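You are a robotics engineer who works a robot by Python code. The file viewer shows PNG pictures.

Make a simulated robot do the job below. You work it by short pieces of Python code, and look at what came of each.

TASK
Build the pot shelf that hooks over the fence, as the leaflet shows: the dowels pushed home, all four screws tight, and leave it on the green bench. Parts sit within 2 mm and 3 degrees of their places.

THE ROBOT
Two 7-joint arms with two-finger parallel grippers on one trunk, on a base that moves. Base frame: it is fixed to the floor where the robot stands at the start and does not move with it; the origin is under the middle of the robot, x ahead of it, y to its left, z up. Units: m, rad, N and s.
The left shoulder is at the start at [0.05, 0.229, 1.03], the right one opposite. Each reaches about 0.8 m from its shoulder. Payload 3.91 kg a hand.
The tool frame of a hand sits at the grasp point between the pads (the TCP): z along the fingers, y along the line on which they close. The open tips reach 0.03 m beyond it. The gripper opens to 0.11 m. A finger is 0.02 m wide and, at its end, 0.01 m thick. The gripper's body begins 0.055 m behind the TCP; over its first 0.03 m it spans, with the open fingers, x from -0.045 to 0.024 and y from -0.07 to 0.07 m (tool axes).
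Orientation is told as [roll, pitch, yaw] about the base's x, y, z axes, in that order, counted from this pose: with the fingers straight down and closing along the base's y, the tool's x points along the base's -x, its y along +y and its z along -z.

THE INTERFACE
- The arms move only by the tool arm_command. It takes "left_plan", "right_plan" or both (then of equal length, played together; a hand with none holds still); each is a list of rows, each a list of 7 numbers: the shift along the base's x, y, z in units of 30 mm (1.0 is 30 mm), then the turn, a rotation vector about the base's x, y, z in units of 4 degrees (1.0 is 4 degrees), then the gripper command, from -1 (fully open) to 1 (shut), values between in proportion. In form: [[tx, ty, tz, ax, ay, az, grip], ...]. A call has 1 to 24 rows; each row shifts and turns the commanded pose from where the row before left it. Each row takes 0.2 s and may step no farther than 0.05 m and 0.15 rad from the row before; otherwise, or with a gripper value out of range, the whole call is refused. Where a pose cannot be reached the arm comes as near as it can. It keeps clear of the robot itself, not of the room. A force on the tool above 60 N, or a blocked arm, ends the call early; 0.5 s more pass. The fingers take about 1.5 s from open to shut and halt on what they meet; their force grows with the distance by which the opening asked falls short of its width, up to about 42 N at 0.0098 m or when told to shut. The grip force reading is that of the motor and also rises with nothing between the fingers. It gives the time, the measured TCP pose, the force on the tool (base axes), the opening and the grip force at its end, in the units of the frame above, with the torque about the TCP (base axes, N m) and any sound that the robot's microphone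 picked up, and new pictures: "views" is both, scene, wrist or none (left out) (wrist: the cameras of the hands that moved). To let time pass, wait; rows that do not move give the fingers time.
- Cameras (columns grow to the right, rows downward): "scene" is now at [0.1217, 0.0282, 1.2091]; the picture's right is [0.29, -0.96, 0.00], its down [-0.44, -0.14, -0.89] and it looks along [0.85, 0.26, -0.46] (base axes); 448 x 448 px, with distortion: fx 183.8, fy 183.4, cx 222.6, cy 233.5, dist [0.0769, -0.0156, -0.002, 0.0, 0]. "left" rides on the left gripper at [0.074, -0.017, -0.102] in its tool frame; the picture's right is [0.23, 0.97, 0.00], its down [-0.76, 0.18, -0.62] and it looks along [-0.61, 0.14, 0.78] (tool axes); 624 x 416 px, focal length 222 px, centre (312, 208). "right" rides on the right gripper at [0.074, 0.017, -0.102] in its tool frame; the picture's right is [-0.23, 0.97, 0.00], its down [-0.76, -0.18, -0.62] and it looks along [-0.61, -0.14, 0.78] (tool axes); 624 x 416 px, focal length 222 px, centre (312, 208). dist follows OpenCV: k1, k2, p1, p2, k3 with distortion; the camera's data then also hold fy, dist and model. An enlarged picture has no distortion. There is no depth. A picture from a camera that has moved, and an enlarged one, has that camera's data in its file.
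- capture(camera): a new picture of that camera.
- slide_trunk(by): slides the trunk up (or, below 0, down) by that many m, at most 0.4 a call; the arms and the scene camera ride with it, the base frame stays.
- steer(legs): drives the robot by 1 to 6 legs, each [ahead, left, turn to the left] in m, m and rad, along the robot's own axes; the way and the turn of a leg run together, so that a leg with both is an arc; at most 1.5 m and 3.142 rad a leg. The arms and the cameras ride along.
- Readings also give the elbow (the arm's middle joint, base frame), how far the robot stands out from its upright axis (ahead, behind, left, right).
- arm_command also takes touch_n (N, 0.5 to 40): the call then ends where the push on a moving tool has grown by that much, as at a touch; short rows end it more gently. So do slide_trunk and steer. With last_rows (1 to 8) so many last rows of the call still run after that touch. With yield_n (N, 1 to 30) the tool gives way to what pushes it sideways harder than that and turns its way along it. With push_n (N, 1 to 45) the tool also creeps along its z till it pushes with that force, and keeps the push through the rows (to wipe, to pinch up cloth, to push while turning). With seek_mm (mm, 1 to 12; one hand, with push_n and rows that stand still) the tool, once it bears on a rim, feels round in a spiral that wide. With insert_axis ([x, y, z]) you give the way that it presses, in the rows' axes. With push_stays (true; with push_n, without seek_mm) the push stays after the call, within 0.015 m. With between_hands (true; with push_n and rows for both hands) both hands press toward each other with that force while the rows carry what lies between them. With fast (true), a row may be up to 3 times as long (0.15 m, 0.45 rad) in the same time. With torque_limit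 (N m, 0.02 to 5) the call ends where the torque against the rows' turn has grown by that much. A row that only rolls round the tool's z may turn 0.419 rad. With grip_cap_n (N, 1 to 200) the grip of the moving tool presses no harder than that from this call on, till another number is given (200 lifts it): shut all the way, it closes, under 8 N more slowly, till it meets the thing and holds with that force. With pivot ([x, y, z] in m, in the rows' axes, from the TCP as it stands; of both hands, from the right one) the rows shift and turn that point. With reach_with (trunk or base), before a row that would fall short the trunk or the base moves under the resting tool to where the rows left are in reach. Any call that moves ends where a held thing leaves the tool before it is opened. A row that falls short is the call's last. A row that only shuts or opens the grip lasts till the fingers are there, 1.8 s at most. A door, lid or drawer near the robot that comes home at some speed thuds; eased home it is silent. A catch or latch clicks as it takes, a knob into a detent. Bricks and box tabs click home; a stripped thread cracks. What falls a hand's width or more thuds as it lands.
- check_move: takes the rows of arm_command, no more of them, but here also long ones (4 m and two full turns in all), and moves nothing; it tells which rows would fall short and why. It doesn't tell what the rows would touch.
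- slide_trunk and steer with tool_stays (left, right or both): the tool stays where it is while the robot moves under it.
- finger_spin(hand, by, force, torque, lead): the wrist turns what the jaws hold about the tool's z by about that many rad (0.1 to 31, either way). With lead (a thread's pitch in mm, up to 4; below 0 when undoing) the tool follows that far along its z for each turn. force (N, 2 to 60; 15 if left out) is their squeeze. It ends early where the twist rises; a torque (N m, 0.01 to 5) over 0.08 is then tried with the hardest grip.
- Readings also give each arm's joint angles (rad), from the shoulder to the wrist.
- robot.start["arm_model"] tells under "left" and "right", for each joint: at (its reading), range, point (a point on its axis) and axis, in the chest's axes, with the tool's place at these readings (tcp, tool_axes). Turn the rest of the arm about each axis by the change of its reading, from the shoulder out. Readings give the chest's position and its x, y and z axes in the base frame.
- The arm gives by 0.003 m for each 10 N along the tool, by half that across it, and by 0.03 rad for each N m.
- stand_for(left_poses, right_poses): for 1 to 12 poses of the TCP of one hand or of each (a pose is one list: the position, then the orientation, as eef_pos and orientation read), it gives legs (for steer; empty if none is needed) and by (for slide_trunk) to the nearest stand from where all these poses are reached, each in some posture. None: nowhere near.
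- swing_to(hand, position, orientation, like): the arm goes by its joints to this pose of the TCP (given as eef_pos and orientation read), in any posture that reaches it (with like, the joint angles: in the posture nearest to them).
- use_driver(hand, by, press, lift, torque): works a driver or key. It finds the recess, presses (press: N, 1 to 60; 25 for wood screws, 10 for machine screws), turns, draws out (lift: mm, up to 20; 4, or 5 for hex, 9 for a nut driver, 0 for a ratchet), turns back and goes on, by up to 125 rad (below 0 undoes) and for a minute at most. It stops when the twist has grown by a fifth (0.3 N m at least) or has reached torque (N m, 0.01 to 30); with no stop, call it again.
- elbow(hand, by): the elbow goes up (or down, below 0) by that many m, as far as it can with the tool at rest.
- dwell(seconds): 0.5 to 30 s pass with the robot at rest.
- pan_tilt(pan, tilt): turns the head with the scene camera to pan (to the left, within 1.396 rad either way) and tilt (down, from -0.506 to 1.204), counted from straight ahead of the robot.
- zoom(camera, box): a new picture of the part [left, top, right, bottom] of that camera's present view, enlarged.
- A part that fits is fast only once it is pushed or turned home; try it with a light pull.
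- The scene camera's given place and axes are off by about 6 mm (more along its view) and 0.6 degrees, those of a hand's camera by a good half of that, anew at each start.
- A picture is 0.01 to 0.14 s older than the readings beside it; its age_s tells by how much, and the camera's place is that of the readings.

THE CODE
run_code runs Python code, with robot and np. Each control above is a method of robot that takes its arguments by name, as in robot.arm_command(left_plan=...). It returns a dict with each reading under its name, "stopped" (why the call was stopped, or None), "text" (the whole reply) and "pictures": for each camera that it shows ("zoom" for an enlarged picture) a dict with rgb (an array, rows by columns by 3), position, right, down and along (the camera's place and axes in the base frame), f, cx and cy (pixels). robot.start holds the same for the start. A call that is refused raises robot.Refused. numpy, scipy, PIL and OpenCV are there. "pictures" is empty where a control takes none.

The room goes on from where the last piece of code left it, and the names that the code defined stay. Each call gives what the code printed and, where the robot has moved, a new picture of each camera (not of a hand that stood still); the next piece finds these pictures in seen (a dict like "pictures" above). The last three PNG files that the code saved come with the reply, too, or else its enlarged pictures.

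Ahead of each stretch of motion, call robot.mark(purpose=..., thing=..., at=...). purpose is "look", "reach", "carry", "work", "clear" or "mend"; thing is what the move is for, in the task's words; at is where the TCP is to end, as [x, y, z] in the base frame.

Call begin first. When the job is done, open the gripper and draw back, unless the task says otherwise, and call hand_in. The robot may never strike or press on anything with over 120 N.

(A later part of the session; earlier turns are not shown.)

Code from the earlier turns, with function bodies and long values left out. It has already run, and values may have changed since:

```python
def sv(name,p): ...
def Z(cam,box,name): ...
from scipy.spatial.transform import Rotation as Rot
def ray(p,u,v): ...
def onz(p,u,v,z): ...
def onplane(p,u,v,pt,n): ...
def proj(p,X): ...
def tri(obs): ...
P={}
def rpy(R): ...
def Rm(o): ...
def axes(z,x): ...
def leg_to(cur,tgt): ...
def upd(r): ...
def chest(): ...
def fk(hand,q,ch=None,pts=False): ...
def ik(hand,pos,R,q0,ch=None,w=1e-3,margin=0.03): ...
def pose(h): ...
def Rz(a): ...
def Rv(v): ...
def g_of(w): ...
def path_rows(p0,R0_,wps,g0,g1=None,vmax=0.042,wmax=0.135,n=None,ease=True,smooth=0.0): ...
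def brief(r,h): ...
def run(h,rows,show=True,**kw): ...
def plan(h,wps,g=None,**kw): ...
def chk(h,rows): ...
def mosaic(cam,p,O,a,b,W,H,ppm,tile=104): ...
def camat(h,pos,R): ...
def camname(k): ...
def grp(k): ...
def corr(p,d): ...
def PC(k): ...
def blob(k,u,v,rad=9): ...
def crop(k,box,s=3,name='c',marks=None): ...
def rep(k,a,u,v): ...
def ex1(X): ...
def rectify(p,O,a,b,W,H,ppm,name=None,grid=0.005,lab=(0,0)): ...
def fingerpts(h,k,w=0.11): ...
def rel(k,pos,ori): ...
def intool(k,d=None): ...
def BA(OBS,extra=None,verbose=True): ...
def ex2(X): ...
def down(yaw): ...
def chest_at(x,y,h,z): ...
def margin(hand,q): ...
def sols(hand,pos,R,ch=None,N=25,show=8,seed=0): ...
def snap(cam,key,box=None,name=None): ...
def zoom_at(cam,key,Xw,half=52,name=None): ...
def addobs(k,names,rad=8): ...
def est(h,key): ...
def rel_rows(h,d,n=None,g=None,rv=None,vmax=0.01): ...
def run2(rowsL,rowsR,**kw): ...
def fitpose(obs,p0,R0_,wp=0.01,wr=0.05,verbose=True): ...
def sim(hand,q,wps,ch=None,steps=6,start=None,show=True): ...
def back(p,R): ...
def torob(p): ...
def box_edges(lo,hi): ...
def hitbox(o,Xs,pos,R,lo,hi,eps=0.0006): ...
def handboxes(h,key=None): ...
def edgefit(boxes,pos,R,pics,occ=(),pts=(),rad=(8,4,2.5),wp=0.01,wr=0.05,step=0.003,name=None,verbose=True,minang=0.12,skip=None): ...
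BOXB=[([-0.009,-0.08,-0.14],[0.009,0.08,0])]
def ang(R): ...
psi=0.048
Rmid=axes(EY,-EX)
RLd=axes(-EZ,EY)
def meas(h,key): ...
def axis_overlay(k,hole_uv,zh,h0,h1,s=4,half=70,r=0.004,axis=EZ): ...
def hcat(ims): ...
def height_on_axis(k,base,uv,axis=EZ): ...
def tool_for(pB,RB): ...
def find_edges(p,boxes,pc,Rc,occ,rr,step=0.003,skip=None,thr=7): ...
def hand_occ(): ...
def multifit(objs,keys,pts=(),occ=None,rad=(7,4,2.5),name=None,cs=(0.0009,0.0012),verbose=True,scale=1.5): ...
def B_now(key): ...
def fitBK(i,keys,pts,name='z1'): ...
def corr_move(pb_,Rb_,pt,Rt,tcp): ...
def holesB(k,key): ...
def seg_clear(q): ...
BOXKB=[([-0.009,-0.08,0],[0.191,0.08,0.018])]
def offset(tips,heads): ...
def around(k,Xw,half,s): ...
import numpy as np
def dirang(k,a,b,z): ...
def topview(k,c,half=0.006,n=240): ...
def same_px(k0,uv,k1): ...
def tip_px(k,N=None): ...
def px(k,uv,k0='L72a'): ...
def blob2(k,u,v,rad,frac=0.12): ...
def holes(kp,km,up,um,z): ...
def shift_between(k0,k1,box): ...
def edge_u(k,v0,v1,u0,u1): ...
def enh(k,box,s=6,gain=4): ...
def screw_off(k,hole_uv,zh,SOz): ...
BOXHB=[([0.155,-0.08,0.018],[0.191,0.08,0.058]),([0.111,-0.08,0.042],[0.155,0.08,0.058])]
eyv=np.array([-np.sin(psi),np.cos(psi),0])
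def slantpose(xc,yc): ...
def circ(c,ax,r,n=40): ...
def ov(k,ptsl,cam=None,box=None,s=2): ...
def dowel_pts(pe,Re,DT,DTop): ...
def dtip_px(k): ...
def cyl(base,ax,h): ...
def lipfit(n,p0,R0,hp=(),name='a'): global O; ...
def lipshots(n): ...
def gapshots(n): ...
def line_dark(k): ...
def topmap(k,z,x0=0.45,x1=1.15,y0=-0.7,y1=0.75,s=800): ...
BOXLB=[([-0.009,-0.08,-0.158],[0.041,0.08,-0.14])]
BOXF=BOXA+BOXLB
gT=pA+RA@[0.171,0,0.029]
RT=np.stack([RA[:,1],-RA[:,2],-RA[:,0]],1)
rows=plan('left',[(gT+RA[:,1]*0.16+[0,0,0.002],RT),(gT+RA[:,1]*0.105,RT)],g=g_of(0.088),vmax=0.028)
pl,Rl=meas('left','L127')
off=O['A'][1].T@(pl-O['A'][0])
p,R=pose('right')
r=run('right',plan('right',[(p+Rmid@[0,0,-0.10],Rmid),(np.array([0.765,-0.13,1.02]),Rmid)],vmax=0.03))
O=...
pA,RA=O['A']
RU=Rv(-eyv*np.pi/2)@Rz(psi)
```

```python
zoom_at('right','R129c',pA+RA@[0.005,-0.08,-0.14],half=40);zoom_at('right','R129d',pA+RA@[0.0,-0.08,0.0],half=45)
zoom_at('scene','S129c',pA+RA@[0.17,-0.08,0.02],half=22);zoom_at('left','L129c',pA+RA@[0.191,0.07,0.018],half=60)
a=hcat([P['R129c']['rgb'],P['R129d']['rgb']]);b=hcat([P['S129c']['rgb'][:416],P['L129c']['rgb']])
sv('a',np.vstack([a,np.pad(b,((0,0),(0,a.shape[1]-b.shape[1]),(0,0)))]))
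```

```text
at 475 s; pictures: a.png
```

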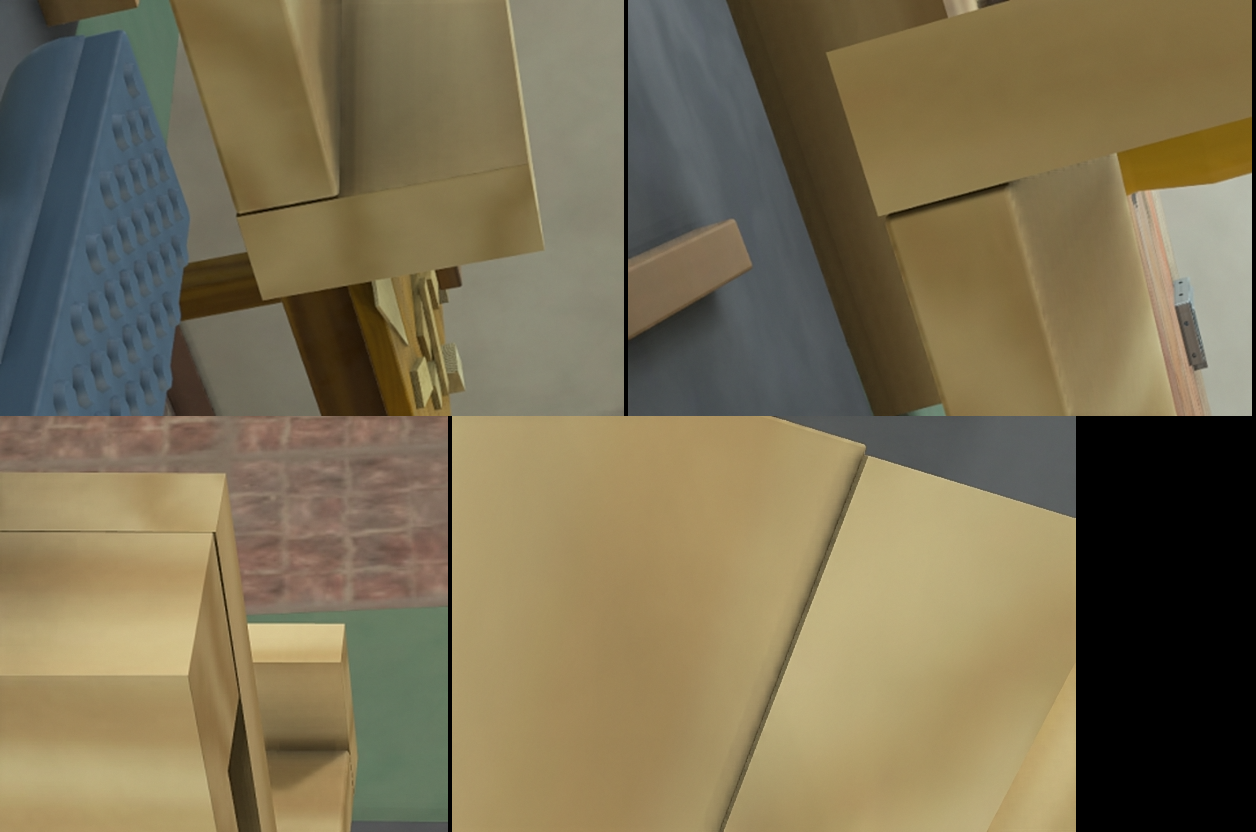

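```python
pF=np.array([0.754,0.174,0.8725+0.009])
tcp=pose('left')[0]
d,rv=corr_move(pA,RA,pF+[0,0,0.010],RU,tcp);print(d,rv)
robot.mark(purpose='carry',thing='pot shelf onto the bench',at=[float(x) for x in tcp+d-[0,0,0.01]])
p,R=pose('left')
rows=path_rows(p,R,[(p+[d[0]*0.9,d[1]*0.92,-0.045],Rv(rv)@R),(p+d+[0,0,0.02],Rv(rv)@R),(p+d,Rv(rv)@R)],1.0,vmax=0.022)
r=run('left',rows)
snap('left','L130');snap('right','R130');zoom_at('scene','S130b',pF+[0.03,0,0.07],half=75)
O=multifit({'A':dict(boxes=BOXF,pos=pF+[0,0,0.01],R=RU,sig=[0.004]*3+[0.03]*3)},['S130b','R130'],name='a')
pA,RA=O['A'];print(pA,Rot.from_matrix(RA@RU.T).as_rotvec())
print([(pA+RA@[-0.009,y_,z_]).round(4) for y_ in (0.08,-0.08) for z_ in (0.018,-0.158)])
```

```text
[ 0.0579  0.0842 -0.0943] [-0.0033 -0.0109 -0.011 ]
t=477.2 stop=None 
 left pos=[0.7263, 0.1717, 1.061] ori=[0.005, -0.001, -1.527] F=[-0.1, -0.3, -7.7] M=[-0.01, 0.34, -0.02] w=0.0579 gf=42.1 q=[1.477, 0.993, -1.456, 1.897, 1.527, -1.618, -0.609] el=[0.5258, 0.3988, 1.2388]
 extra {"left joints allow a turn about the tool's z of": [2.269, -3.491]}
n 1343 med 0.23 {'R130': [-0.0, 0.9, 1.1, -0.7, 0.4, 0.2], 'S130': [0.2, 0.9, -1.0, -0.8, 0.4, -0.5]}
A [0.7539 0.173  0.8918] moved [-0.1 -1.   0.3  1.  -3.5 -2.6] sd [0.75 0.77 0.73 1.29 1.06 1.16]
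[0.7539 0.173  0.8918] [ 0.001  -0.0035 -0.0026]
[array([0.7323, 0.2521, 0.8828]), array([0.9081, 0.2601, 0.8834]), array([0.7395, 0.0923, 0.8826]), array([0.9154, 0.1003, 0.8833])]
at 478 s; pictures: scene, left, a.png
```

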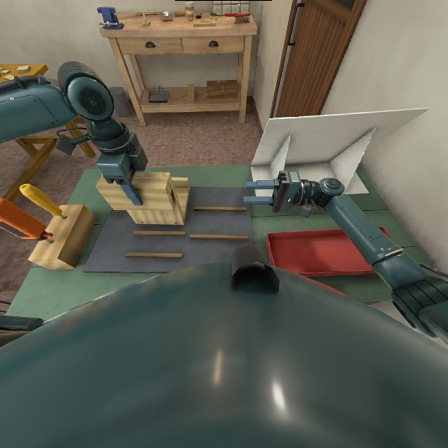

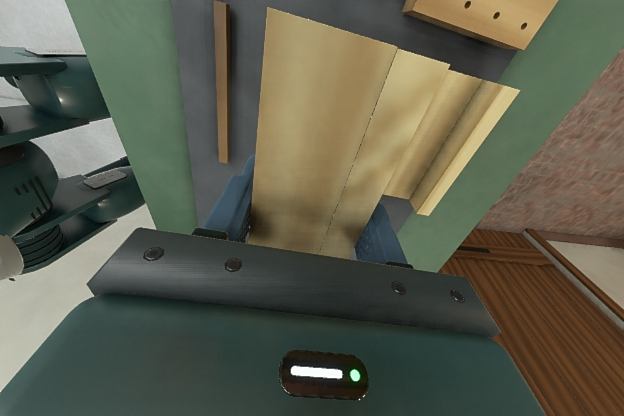

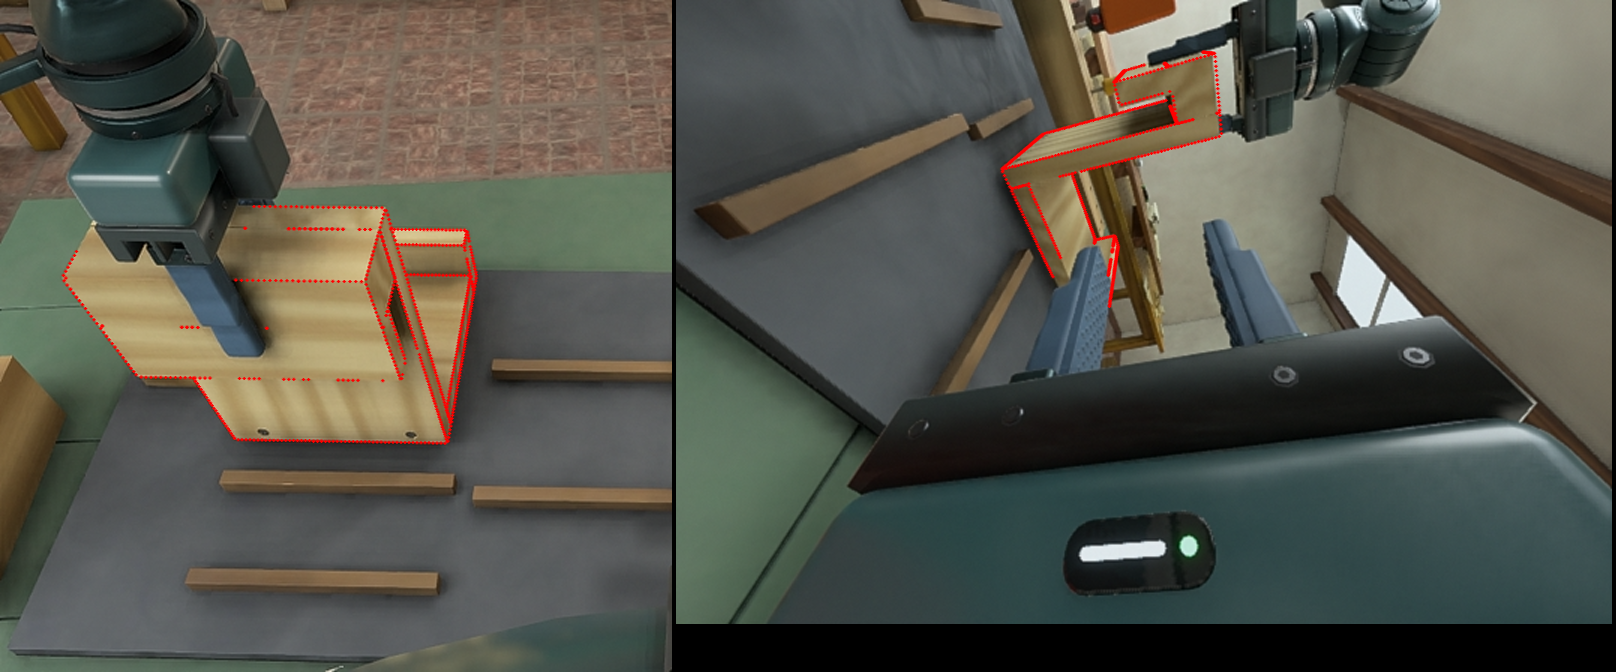

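```python
r=run('left',rel_rows('left',[0,0,-0.016],n=6),touch_n=8)
r=upd(robot.dwell(seconds=0.5));print(r['left_mean force'],r['left_moment'],r['left_eef_pos'])
if r['left_mean force'][2]>-5.5:
    robot.mark(purpose='clear',thing='pot shelf',at=[0.63,0.27,1.17])
    r=run('left',[[0,0,0,0,0,0,g_of(0.09)]]*2)
    p,R=pose('left')
    r=run('left',plan('left',[(p+[0,0.003,0.07],RLd),(np.array([0.63,0.27,1.165]),RLd)],g=-1.0,vmax=0.03))
    snap('left','L131');snap('right','R131');snap('scene','S131');zoom_at('scene','S131b',pF+[0.03,0,0.07],half=75)
    O=multifit({'A':dict(boxes=BOXF,pos=pF,R=RU,sig=[0.004]*3+[0.03]*3)},['S131b','R131','L131'],name='a')
    pA,RA=O['A'];print(pA,Rot.from_matrix(RA@RU.T).as_rotvec())
```

```text
t=481.9 stop=None 
 left pos=[0.7236, 0.1734, 1.0514] ori=[0.014, -0.002, -1.526] F=[-1.7, 0.9, 1.0] M=[-0.02, 0.28, -0.01] w=0.0579 gf=42.4 q=[1.454, 1.002, -1.463, 1.902, 1.503, -1.593, -0.613] el=[0.5246, 0.3996, 1.2299]
 extra {"left joints allow a turn about the tool's z of": [2.269, -3.491]}
[-0.8, 1.31, 2.85] [0.01, 0.26, 0.01] [0.7236, 0.1734, 1.0514]
t=483.7 stop=None 
 left pos=[0.726, 0.1732, 1.0492] ori=[0.014, -0.002, -1.528] F=[0.3, -0.1, 1.2] M=[0.0, 0.0, 0.01] w=0.09 gf=0.0 q=[1.45, 1.002, -1.464, 1.902, 1.499, -1.59, -0.611] el=[0.5241, 0.3989, 1.2301]
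 extra {'left_mean force': [-0.35, 0.35, 0.99], 'right_mean force': [-0.06, 0.0, 0.06], "left joints allow a turn about the tool's z of": [2.269, -3.491]}
t=486.1 stop=None 
 left pos=[0.629, 0.2674, 1.1635] ori=[0.008, 0.007, -1.519] F=[-0.1, 0.8, -0.6] M=[-0.01, -0.01, 0.0] w=0.1098 gf=0.0 q=[1.667, 1.408, -1.302, 2.138, 1.775, -1.868, -0.738] el=[0.4085, 0.4518, 1.263]
 extra {"left joints allow a turn about the tool's z of": [2.269, -3.665]}
n 2113 med 0.18 {'L131': [-1.1, 1.1, 0.2, 0.3, -0.3, -0.8], 'R131': [0.2, 0.5, 0.4, -0.8, 1.0, -0.5], 'S131': [-1.1, 0.2, 0.5, -0.8, 0.4, -0.3]}
A [0.7556 0.1762 0.8805] moved [ 1.6  2.2 -1.   1.6 -0.5 -3. ] sd [0.6  0.62 0.58 1.07 0.88 0.94]
[0.7556 0.1762 0.8805] [ 0.0016 -0.0005 -0.003 ]
at 486 s; pictures: scene, left, a.png
```

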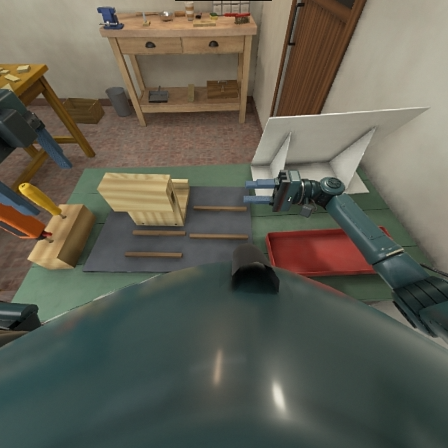

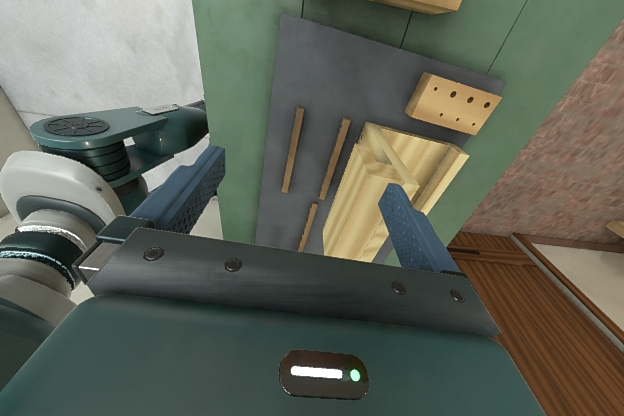

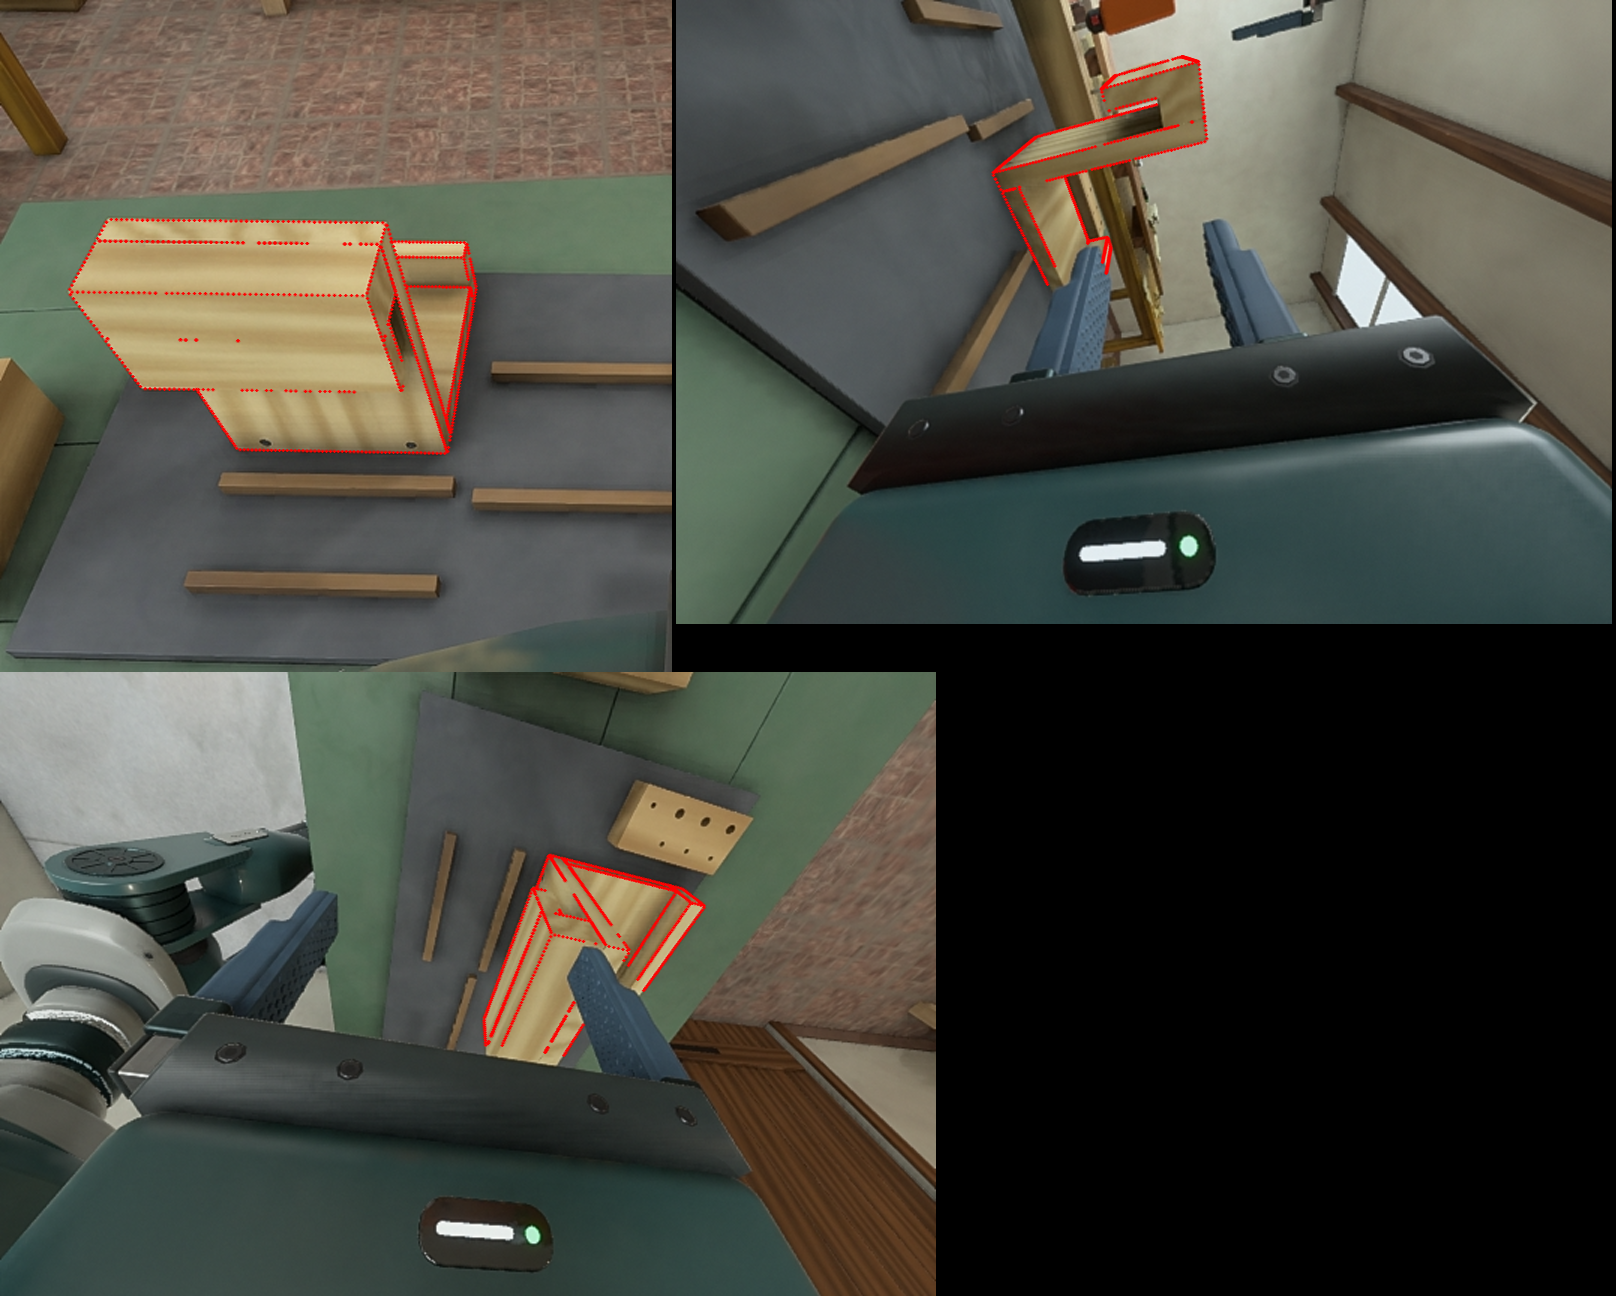

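```python
zoom_at('right','R131a',pA+RA@[0.09,-0.08,-0.03],half=130);zoom_at('left','L131a',pA+RA@[0.07,0.07,-0.04],half=110)
sg=[0.003]*3+[0.03]*3
objs={n_:dict(boxes=b_,pos=pA,R=RA,sig=sg) for n_,b_ in [('B',BOXB),('K',BOXKB),('H',BOXHB),('L',BOXLB)]}
O2=multifit(objs,['S131b','R131a','L131a'],rad=(3,2),name='a',verbose=False)
cen={'K':[0.091,0,0.009],'H':[0.165,0,0.04],'L':[0.016,0,-0.149]}
for n_,ref in [('K','B'),('H','K'),('L','B')]:
    c_=np.array(cen[n_]);print(n_,'vs',ref,'mm',(O2[ref][1].T@(O2[n_][0]+O2[n_][1]@c_-O2[ref][0])-c_).round(4)*1000,'deg',np.degrees(Rot.from_matrix(O2[ref][1].T@O2[n_][1]).as_rotvec()).round(2))
zoom_at('scene','S131c',np.array([0.66,0.43,0.98]),half=55,name='b')
```

```text
K vs B mm [ 0.3 -0.2 -0.6] deg [-0.1   0.03 -0.19]
H vs K mm [-0.6  0.3  0. ] deg [ 0.03 -0.16  0.35]
L vs B mm [ 0.2  0.1 -0.8] deg [ 0.03 -0.17  0.02]
at 486 s; pictures: a.png, b.png
```

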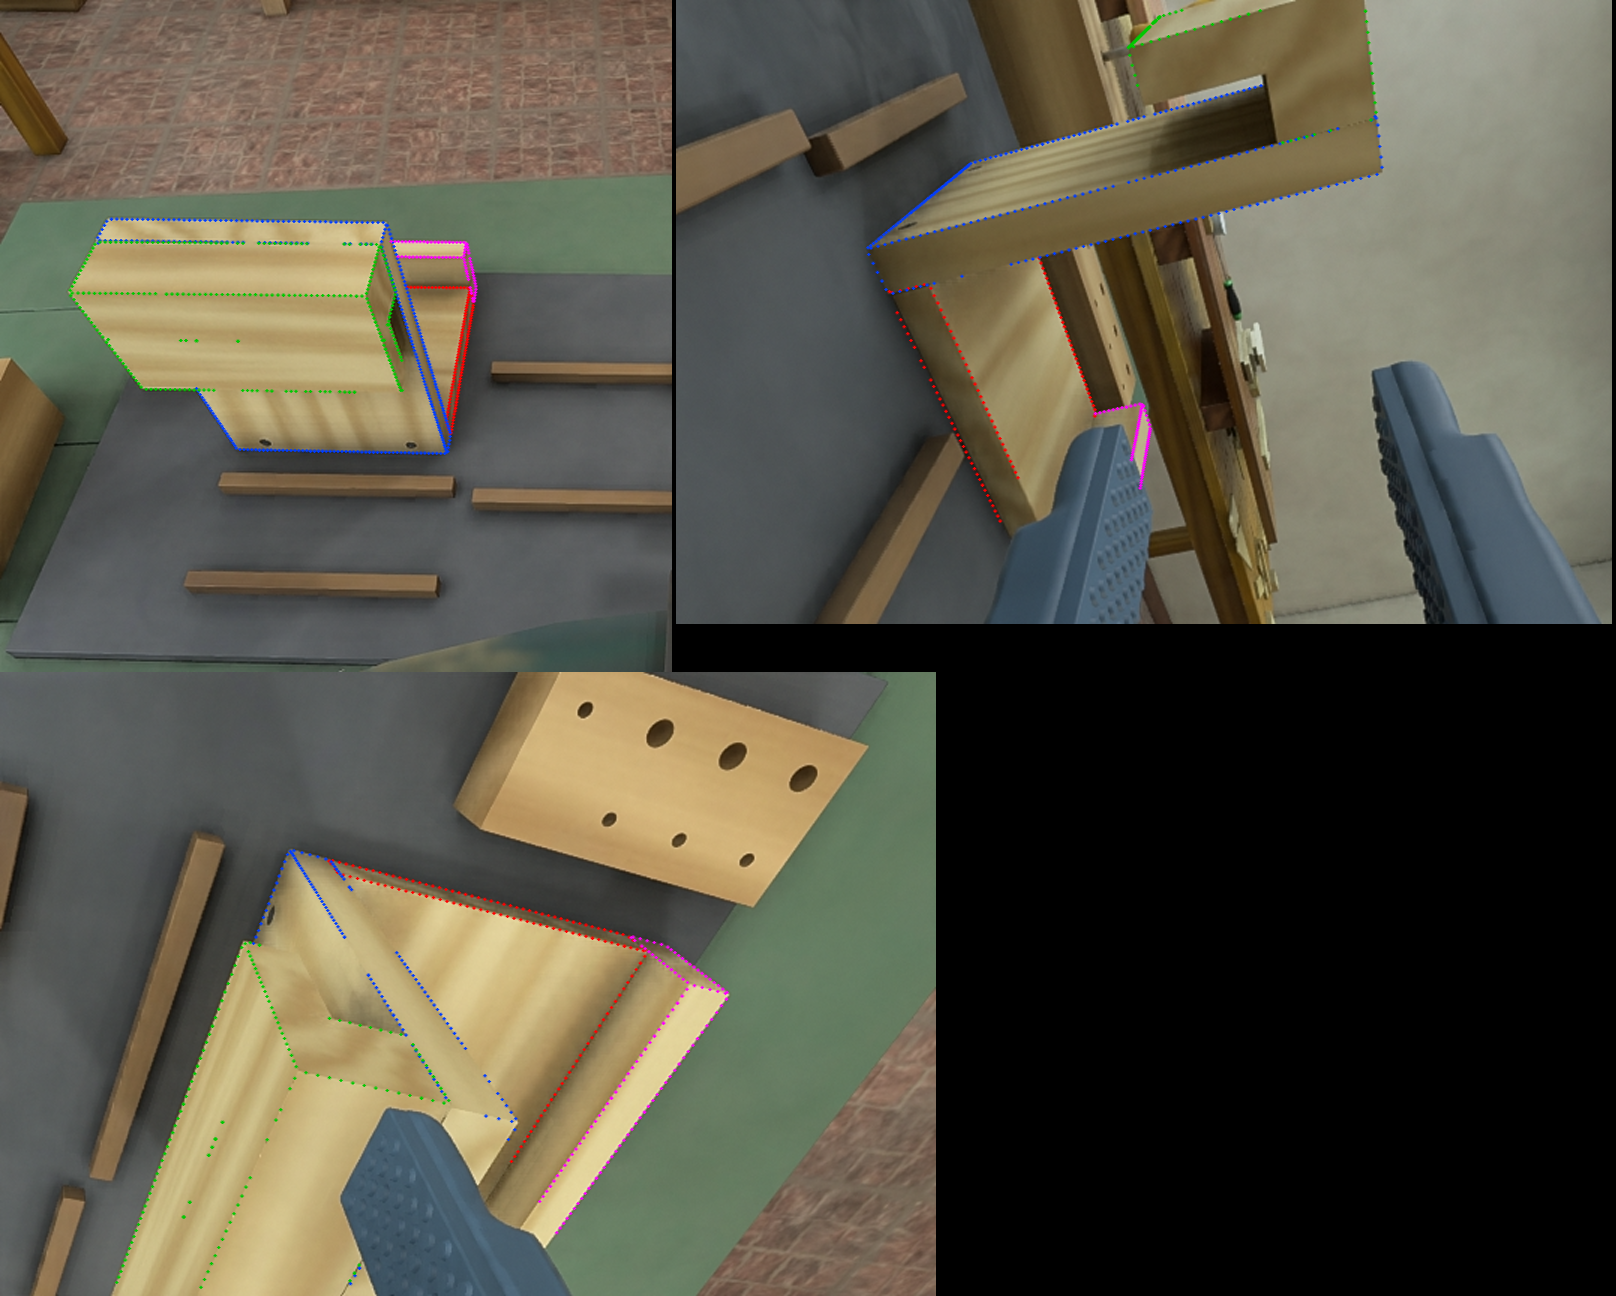

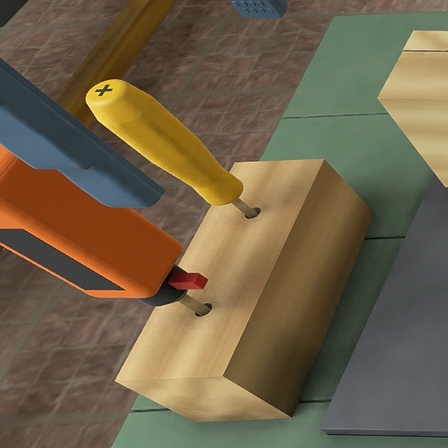

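Request:
hand_in()

```text
Handed in.
```

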